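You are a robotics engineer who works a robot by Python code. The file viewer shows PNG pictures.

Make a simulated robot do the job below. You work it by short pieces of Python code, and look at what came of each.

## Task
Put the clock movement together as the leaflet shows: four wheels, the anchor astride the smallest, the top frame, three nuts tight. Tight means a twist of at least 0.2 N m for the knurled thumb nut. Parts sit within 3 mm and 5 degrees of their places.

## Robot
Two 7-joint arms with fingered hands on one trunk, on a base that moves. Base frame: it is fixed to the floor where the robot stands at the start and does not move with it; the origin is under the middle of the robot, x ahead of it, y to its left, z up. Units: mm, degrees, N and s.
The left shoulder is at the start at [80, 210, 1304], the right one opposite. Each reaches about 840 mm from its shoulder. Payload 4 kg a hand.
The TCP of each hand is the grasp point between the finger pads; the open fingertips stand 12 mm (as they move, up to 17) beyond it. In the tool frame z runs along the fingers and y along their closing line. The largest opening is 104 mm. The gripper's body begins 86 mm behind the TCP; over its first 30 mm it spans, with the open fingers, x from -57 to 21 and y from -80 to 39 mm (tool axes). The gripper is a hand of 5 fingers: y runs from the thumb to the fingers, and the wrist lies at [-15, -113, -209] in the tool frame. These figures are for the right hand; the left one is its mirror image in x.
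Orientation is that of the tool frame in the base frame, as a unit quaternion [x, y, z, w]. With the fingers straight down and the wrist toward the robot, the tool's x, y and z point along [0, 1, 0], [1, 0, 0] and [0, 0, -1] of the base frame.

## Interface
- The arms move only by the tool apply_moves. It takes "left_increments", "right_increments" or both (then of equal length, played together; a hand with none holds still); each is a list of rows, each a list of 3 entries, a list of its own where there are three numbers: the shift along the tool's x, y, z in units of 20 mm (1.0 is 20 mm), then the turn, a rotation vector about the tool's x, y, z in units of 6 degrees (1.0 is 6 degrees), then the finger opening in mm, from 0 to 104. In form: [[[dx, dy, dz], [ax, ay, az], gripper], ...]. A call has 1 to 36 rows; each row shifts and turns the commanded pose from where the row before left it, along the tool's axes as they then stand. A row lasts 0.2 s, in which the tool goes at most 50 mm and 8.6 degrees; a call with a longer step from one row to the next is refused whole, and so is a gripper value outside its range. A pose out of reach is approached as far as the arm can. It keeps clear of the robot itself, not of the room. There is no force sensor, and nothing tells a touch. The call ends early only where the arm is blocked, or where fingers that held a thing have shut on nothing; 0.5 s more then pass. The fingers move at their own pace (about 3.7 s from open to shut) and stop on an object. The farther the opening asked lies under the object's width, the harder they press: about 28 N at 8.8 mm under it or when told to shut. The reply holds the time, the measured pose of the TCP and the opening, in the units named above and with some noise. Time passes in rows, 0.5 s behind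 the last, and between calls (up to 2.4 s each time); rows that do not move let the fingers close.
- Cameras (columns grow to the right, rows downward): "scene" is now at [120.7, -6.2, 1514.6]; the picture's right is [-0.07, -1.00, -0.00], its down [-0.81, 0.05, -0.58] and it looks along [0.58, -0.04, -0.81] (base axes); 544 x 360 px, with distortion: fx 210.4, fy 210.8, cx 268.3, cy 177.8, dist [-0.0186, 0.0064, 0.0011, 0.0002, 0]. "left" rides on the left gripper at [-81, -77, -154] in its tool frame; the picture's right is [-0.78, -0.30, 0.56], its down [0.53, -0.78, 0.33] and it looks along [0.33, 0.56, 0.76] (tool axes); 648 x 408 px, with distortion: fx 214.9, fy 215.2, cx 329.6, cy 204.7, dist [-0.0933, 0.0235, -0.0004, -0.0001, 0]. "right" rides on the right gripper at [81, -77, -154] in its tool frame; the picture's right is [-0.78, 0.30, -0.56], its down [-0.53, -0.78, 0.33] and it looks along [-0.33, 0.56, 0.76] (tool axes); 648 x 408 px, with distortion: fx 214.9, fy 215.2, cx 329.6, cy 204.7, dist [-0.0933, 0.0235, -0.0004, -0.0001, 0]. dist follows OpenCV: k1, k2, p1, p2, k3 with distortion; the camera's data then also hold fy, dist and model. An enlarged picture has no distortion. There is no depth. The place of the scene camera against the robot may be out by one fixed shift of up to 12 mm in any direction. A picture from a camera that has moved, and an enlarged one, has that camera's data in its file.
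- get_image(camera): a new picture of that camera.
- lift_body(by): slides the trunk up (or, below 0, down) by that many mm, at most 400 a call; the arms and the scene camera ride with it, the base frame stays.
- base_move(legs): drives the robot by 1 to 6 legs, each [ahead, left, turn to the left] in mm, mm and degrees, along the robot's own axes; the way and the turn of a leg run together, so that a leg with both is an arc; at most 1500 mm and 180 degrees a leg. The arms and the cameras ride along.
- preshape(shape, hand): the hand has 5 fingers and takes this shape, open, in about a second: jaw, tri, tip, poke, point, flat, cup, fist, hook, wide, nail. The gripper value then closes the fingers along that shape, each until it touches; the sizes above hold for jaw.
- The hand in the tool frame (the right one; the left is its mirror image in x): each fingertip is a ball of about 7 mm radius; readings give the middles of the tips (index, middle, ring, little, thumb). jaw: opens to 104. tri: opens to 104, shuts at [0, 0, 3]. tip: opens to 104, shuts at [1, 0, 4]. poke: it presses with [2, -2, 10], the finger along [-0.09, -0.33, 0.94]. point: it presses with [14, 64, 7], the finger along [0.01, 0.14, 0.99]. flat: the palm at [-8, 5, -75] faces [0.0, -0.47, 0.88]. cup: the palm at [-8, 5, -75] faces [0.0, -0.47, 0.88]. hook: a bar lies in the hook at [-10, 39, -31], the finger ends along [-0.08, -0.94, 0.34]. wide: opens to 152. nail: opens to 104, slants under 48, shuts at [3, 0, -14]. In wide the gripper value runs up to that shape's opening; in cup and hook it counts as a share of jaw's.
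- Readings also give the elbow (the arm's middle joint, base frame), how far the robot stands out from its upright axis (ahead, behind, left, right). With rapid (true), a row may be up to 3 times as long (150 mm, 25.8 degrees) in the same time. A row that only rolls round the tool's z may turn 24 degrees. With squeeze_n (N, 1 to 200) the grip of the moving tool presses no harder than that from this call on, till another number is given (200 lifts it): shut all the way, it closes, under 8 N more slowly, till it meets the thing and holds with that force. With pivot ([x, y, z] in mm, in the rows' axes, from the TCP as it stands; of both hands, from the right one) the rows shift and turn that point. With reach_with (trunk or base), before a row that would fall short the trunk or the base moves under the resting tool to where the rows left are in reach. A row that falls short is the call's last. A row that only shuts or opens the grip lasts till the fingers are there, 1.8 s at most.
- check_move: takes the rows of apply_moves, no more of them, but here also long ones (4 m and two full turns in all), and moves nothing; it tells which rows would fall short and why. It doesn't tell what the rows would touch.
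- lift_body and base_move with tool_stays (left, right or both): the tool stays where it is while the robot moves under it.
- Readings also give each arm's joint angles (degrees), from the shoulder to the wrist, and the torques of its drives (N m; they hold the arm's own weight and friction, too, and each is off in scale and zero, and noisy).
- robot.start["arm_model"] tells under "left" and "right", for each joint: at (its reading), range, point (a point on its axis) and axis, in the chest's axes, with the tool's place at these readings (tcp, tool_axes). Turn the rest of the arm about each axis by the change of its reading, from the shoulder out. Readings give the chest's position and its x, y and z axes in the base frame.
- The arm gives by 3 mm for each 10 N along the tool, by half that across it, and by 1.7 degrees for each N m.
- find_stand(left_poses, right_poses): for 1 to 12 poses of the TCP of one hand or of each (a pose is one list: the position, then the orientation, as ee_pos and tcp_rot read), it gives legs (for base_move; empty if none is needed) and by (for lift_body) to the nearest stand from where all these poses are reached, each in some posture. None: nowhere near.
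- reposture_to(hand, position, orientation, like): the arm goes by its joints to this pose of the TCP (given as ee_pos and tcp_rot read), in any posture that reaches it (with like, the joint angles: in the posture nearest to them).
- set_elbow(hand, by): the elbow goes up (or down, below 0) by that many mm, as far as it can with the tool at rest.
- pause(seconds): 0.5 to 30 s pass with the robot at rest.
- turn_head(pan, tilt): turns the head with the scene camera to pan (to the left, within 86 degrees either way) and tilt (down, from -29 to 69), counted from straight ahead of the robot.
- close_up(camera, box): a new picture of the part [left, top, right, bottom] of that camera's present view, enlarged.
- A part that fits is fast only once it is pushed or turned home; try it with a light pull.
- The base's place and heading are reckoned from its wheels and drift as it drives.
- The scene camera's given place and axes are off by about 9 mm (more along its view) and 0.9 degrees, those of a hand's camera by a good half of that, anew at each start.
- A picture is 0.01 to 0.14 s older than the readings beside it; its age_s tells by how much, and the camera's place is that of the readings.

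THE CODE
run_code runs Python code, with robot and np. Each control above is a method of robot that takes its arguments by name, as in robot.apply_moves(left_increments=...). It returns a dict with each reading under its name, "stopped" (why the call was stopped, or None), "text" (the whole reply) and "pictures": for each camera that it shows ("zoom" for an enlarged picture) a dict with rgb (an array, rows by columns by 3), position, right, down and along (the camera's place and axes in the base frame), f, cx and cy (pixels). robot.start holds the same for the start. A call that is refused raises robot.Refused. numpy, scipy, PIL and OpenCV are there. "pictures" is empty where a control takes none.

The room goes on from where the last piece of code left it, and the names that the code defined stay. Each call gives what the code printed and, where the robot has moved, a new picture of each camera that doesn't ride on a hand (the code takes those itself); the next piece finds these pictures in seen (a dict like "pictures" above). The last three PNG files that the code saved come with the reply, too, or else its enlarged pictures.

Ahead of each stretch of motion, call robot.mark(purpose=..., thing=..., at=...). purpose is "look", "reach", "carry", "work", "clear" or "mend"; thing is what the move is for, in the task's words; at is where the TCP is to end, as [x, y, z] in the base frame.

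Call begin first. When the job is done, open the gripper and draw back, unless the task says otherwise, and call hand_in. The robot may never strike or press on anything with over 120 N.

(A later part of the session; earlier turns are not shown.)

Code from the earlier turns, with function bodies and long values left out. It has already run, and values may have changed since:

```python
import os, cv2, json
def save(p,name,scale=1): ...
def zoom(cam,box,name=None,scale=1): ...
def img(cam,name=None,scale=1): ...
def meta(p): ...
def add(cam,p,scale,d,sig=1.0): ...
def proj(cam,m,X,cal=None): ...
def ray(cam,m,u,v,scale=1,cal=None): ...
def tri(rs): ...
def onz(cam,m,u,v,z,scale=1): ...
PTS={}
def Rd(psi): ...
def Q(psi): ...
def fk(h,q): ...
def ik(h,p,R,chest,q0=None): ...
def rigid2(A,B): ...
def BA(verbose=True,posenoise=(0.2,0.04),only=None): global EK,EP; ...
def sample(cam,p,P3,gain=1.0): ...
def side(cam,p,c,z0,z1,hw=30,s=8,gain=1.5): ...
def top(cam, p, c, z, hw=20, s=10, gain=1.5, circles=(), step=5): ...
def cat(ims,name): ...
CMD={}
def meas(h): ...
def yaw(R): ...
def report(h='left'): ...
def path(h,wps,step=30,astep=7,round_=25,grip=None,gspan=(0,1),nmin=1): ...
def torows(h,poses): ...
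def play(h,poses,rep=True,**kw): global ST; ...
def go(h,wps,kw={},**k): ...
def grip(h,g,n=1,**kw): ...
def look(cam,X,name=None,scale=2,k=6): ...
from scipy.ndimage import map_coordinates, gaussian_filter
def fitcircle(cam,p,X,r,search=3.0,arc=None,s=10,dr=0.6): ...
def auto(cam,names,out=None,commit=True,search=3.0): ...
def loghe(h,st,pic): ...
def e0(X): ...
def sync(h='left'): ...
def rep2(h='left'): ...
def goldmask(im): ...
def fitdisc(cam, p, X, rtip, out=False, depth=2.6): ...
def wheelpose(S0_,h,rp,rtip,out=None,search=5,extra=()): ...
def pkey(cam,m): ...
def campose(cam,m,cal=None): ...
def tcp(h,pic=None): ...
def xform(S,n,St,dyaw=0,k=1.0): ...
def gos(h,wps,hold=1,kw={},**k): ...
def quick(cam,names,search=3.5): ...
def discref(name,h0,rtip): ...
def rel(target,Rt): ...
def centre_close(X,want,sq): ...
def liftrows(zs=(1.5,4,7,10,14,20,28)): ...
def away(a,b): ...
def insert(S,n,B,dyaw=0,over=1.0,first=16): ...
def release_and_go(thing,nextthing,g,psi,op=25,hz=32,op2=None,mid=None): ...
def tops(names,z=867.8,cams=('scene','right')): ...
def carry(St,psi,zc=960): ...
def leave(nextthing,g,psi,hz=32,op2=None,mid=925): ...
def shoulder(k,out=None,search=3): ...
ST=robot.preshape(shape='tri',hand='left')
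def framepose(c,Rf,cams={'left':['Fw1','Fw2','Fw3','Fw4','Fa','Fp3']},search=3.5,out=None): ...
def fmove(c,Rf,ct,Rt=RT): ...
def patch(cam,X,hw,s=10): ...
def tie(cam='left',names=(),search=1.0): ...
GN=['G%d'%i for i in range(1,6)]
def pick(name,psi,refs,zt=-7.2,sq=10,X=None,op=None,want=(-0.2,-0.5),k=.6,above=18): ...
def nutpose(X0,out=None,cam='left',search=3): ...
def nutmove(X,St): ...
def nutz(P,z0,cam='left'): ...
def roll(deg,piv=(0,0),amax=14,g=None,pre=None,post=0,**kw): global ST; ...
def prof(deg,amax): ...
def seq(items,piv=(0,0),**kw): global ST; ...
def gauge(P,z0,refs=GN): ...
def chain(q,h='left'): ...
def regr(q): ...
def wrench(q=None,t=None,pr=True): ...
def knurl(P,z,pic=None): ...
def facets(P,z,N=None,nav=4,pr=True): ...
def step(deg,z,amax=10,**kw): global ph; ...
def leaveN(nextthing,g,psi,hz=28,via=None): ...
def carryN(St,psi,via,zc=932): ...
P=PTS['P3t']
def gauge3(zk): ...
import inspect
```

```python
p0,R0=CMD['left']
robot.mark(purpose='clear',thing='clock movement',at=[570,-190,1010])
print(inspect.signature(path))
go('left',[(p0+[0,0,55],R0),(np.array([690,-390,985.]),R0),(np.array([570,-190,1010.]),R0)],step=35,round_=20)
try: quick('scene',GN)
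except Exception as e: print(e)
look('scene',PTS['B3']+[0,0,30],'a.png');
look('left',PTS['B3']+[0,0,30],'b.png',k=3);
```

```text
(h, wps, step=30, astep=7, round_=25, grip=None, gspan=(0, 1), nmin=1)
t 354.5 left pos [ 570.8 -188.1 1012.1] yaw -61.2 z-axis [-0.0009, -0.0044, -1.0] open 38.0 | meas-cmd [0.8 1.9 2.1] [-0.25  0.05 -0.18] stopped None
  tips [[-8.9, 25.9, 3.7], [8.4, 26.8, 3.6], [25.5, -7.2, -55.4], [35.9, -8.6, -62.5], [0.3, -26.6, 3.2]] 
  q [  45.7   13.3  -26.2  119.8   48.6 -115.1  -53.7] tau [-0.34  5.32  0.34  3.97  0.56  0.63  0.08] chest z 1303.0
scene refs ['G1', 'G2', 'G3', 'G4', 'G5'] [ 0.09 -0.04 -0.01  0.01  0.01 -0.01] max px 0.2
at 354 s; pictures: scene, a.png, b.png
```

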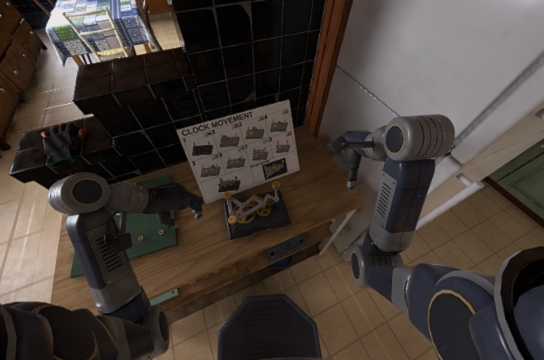

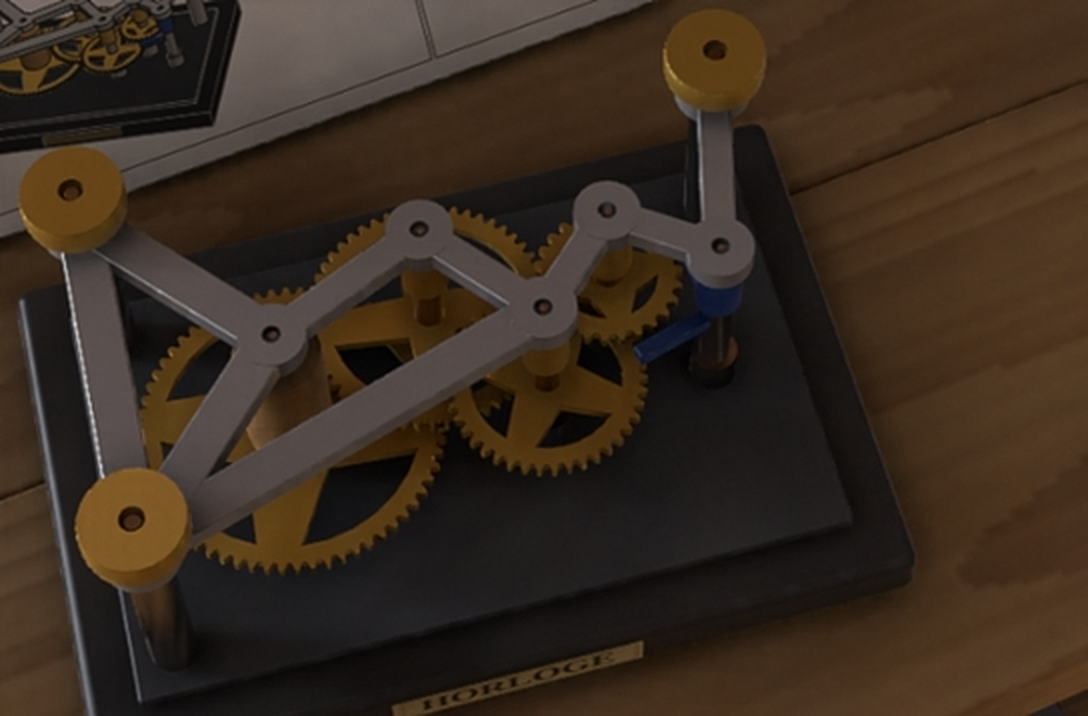

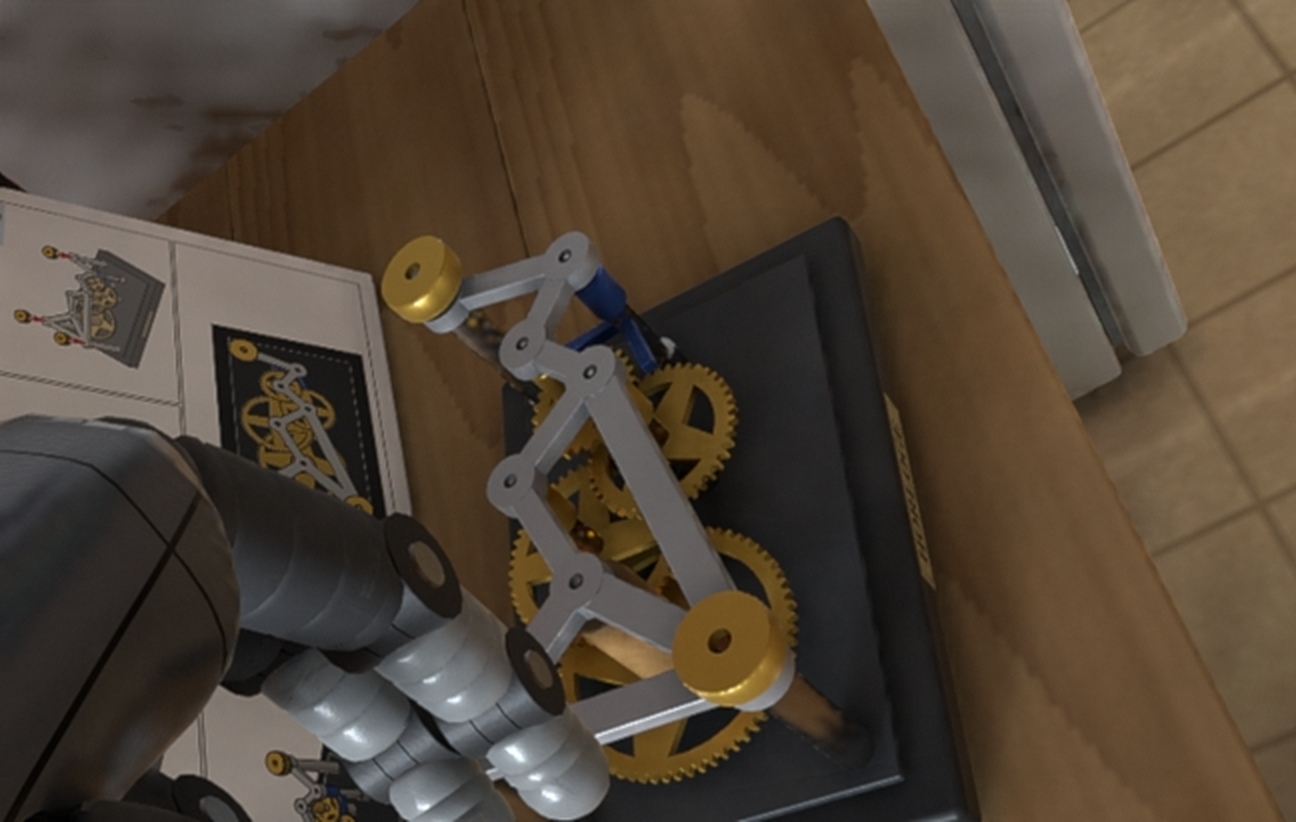

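```python
print({k:np.round(v,1).tolist() for k,v in PTS.items()})
from PIL import Image
z=robot.close_up(camera='scene',box=[255,150,300,188])['pictures']['zoom']['rgb']; Image.fromarray(z).resize((z.shape[1]*2,z.shape[0]*2),Image.LANCZOS).save('a.png')
z=robot.close_up(camera='scene',box=[55,165,205,285])['pictures']['zoom']['rgb']; Image.fromarray(z).resize((z.shape[1]*2,z.shape[0]*2),Image.LANCZOS).save('b.png')
try: quick('left',GN)
except Exception as e: print(e)
look('left',PTS['G5']+[5,10,-30],'c.png');
```

```text
{'An': [601.4, 40.7, 863.2], 'B1': [671.4, -321.8, 816.8], 'B2': [700.5, -360.6, 816.8], 'B3': [675.4, -392.6, 816.8], 'B4': [703.5, -410.9, 816.8], 'B5': [690.9, -440.3, 816.9], 'Fa': [778.2, 105.6, 809.7], 'Fp1': [692.7, 250.8, 809.7], 'Fp3': [830.8, 107.0, 809.8], 'Fw1': [750.7, 222.5, 809.7], 'Fw2': [782.3, 185.7, 809.7], 'Fw3': [759.5, 152.2, 809.8], 'Fw4': [788.7, 135.8, 809.7], 'P1': [615.4, -289.7, 887.7], 'P2': [709.3, -269.9, 887.7], 'W1': [585.5, 113.8, 863.1], 'W2': [704.0, 7.4, 863.2], 'W3': [560.2, 204.9, 863.2], 'W4': [620.8, -26.3, 863.2], 'nutA': [642.9, 59.0, 804.8], 'nutB': [773.5, 40.8, 804.7], 'nutC': [841.8, 38.1, 804.8], 'peg1': [636.7, 237.7, 795.6], 'peg2': [653.6, 178.2, 795.5], 'peg3': [670.4, 118.6, 795.5], 'Fp2': [785.0, 276.8, 809.7], 'P3': [743.5, -442.4, 887.7], 'S1': [615.5, -289.7, 868.5], 'S2': [709.3, -270.0, 868.5], 'S3': [743.5, -442.4, 868.5], 'lf1': [803.7, -233.1, 856.0], 'lf2': [788.9, -225.4, 837.8], 'lf3': [816.6, -290.1, 842.9], 'lf4': [859.6, -408.9, 842.7], 'lf5': [839.5, -416.4, 804.1], 'lf6': [887.8, -484.2, 840.4], 'W1s': [586.5, 114.5, 856.6], 'W2s': [704.8, 7.5, 856.6], 'W3s': [560.7, 205.7, 856.6], 'W4s': [620.5, -26.2, 856.6], 'Ans': [602.0, 40.9, 856.6], 't0': [612.0, 123.9, 892.4], 't1': [600.8,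 137.7, 892.9], 'C1s': [674.0, -316.8, 858.5], 'C1': [671.5, -321.8, 868.3], 'C2': [700.6, -360.6, 868.3], 'C3': [675.5, -392.6, 868.3], 'C4': [703.6, -410.9, 868.3], 'C5': [691.0, -440.3, 868.3], 'P1t': [615.4, -289.7, 888.5], 'P2t': [709.3, -269.9, 888.5], 'P3t': [743.5, -442.4, 888.5], 'K1': [586.4, 114.5, 804.8], 'K2': [704.6, 7.6, 804.8], 'K3': [560.7, 205.7, 804.9], 'K4': [620.8, -26.4, 804.8], 'tmp': [690.4, -439.6, 883.1], 'G1': [671.4, -321.8, 876.5], 'G2': [700.5, -360.6, 876.5], 'G3': [675.4, -392.6, 876.5], 'G4': [703.5, -410.9, 876.5], 'G5': [690.9, -440.3, 876.6]}
left refs ['G1', 'G2', 'G3', 'G4', 'G5'] [ 0.5   0.18  0.79 -0.09  0.05 -0.03] max px 0.42
at 354 s; pictures: a.png, b.png, c.png
```

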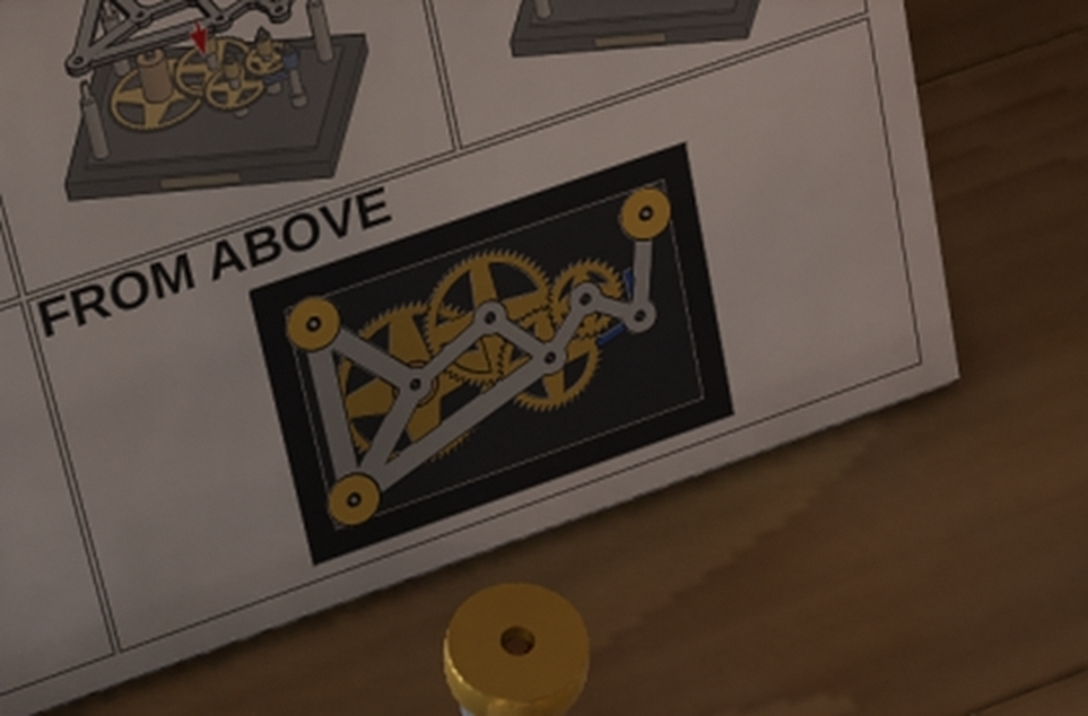

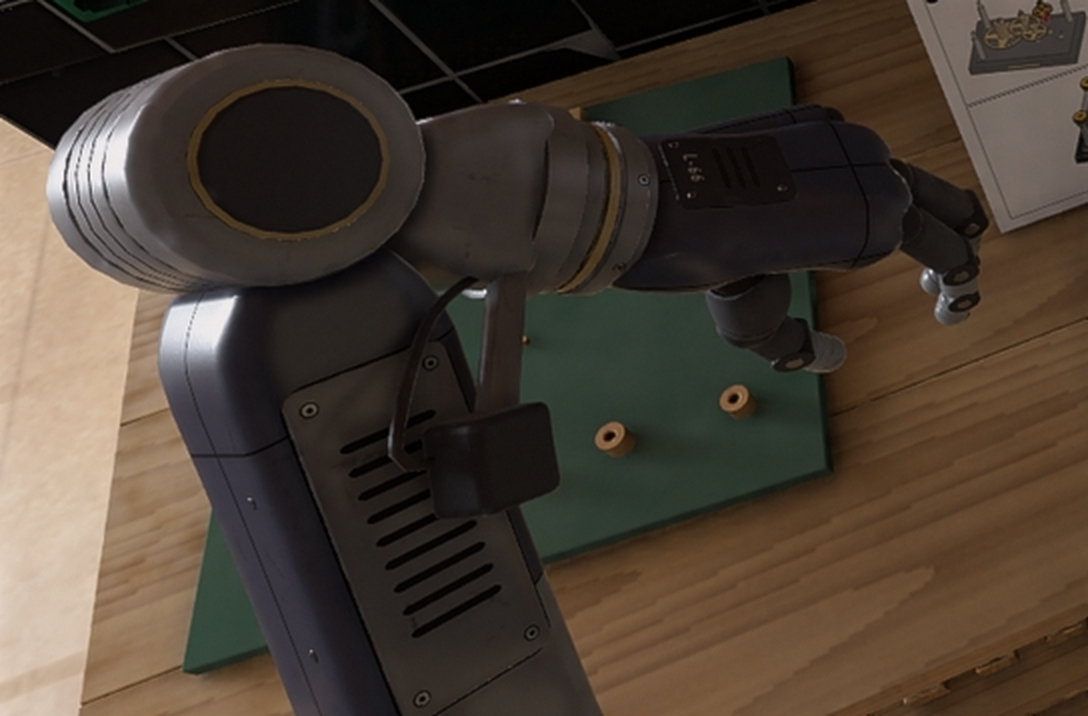

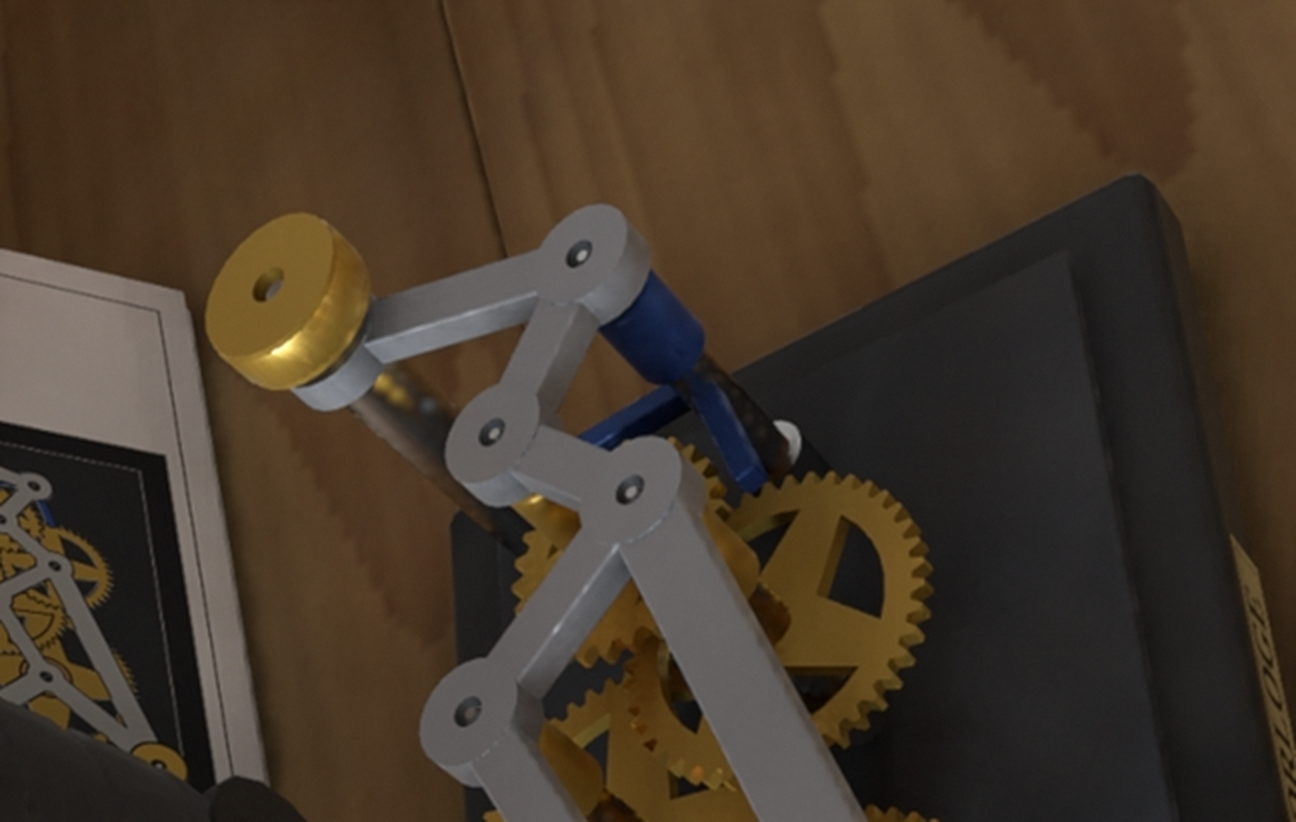

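```python
B5=PTS['B5']; ps=look('scene',B5+[3,12,28]); pl=look('left',B5+[3,12,28])
rows=[]
for z in (843,845,847):
    ims=[]
    for cam,p in (('scene',ps),('left',pl)):
        im=top(cam,p,B5,z,hw=35,s=6,gain=2.2,step=35)
        for an in (16.8,116.8):
            c=35*6; e=(int(c-30*6*np.sin(np.radians(an))),int(c-30*6*np.cos(np.radians(an))))
            cv2.line(im,(c,c),e,(0,255,0),1,cv2.LINE_AA)
        ims.append(im)
    rows.append(np.vstack(ims))
cat(rows,'a.png')
```

```text
at 354 s; pictures: a.png
```

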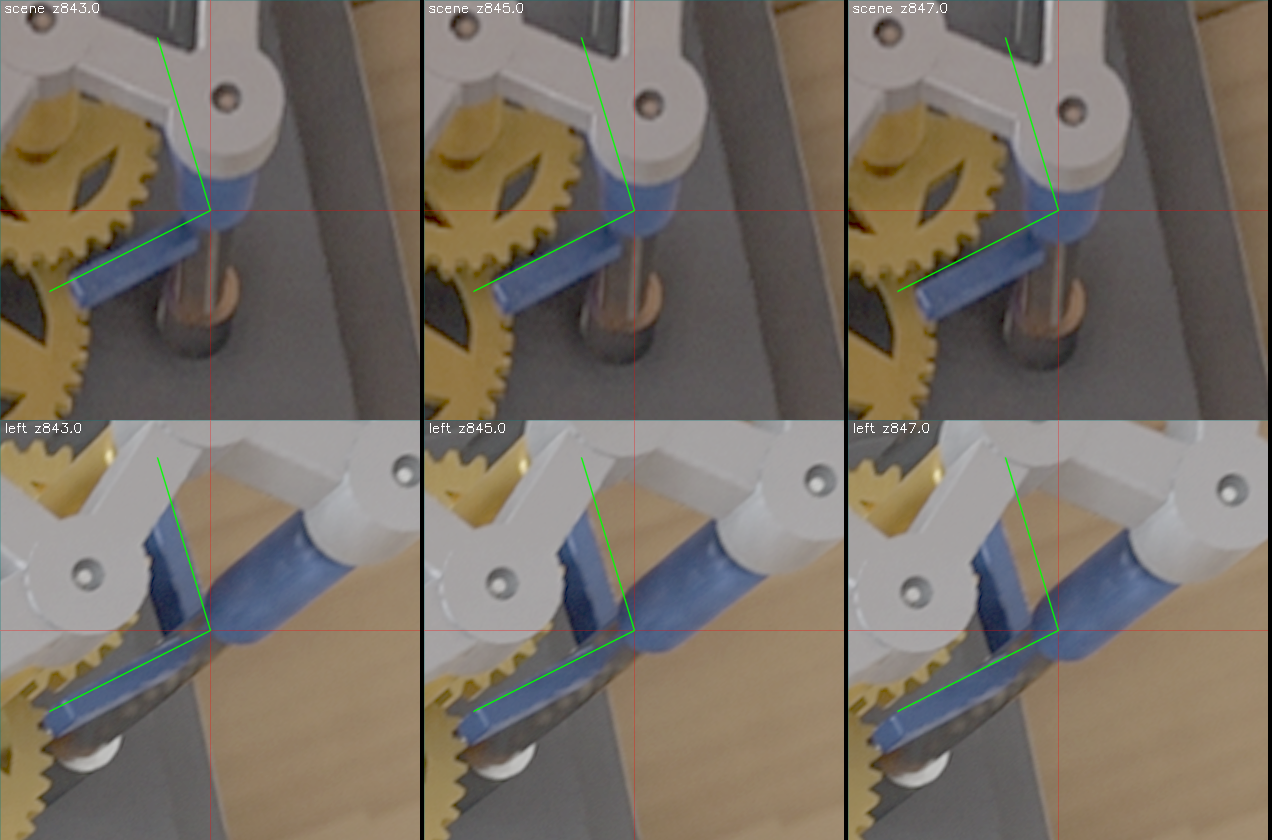

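```python
def avgpic(cam,X,n=5):
    pics=[look(cam,X) for i in range(n)]; pic=dict(pics[0]); pic['rgb']=np.mean([q['rgb'].astype(float) for q in pics],0); return pics[0]
ims=[]
for cam,p,an in (('scene',ps,116.8),('left',pl,116.8),('left',pl,16.8)):
    u=np.array([np.cos(np.radians(an)),np.sin(np.radians(an))]); v=np.array([-u[1],u[0]])
    s_,t_=np.meshgrid(np.arange(0,34,1/30),np.arange(5,-5,-1/30))
    X=np.stack([B5[0]+s_*u[0]+t_*v[0],B5[1]+s_*u[1]+t_*v[1],np.full(s_.shape,841.)],-1)
    im=sample(cam,p,X,2.2); f=im.astype(float); bl=gaussian_filter(f[...,2]-f[...,0],(2,10))
    out=[]
    for s0 in range(6,28,2):
        c=bl[:,s0*30]; k=c.argmax(); th=c.max()*0.5
        i=k
        while i>0 and c[i]>th: i-=1
        j=k
        while j<len(c)-1 and c[j]>th: j+=1
        out.append((s0,round(5-i/30,2),round(5-j/30,2)))
    print(cam,an,out)
    for t0 in (-2,0,2): cv2.line(im,(0,150-30*t0),(im.shape[1],150-30*t0),(0,255,0),1)
    ims.append(im)
Image.fromarray(np.vstack(ims)).save('a.png')
```

```text
scene 116.8 [(6, np.float64(3.83), np.float64(-1.93)), (8, np.float64(3.83), np.float64(-1.87)), (10, np.float64(4.43), np.float64(-2.07)), (12, np.float64(4.73), np.float64(-2.03)), (14, np.float64(4.8), np.float64(-2.3)), (16, np.float64(4.67), np.float64(-2.37)), (18, np.float64(4.5), np.float64(-2.3)), (20, np.float64(4.63), np.float64(-2.33)), (22, np.float64(4.37), np.float64(-2.27)), (24, np.float64(4.27), np.float64(-1.8)), (26, np.float64(3.43), np.float64(0.37))]
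left 116.8 [(6, np.float64(2.7), np.float64(-1.73)), (8, np.float64(2.6), np.float64(-1.73)), (10, np.float64(2.73), np.float64(-1.7)), (12, np.float64(2.93), np.float64(-1.6)), (14, np.float64(2.97), np.float64(-1.53)), (16, np.float64(2.9), np.float64(-1.57)), (18, np.float64(3.07), np.float64(-1.53)), (20, np.float64(3.0), np.float64(-1.43)), (22, np.float64(3.03), np.float64(-1.47)), (24, np.float64(3.2), np.float64(-1.47)), (26, np.float64(3.3), np.float64(-1.13))]
left 16.8 [(6, np.float64(5.0), np.float64(-4.97)), (8, np.float64(5.0), np.float64(-2.2)), (10, np.float64(5.0), np.float64(-2.1)), (12, np.float64(4.9), np.float64(-2.03)), (14, np.float64(4.0), np.float64(-2.07)), (16, np.float64(3.83), np.float64(-2.0)), (18, np.float64(4.07), np.float64(-1.97)), (20, np.float64(2.23), np.float64(-2.0)), (22, np.float64(-0.17), np.float64(-2.07)), (24, np.float64(-1.63), np.float64(-1.77)), (26, np.float64(-2.4), np.float64(-2.4))]
at 354 s; pictures: a.png
```

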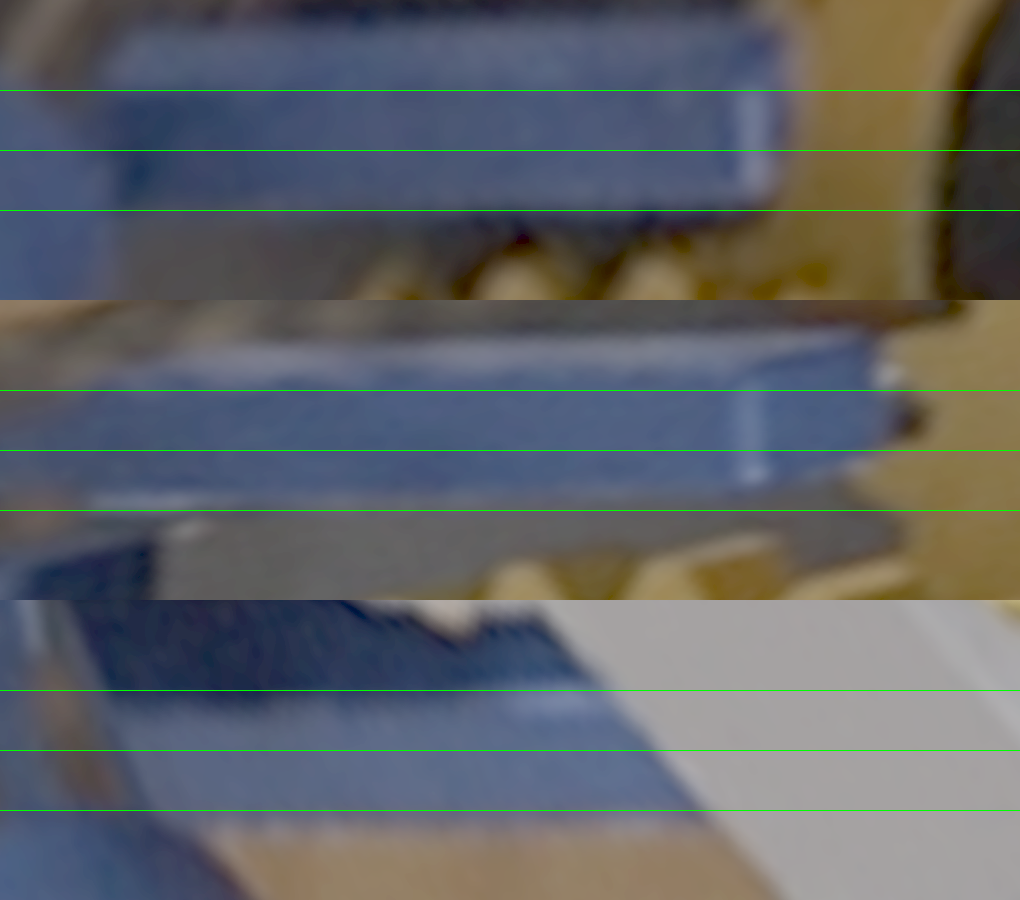

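Request:
hand_in()

```text
Handed in.
```

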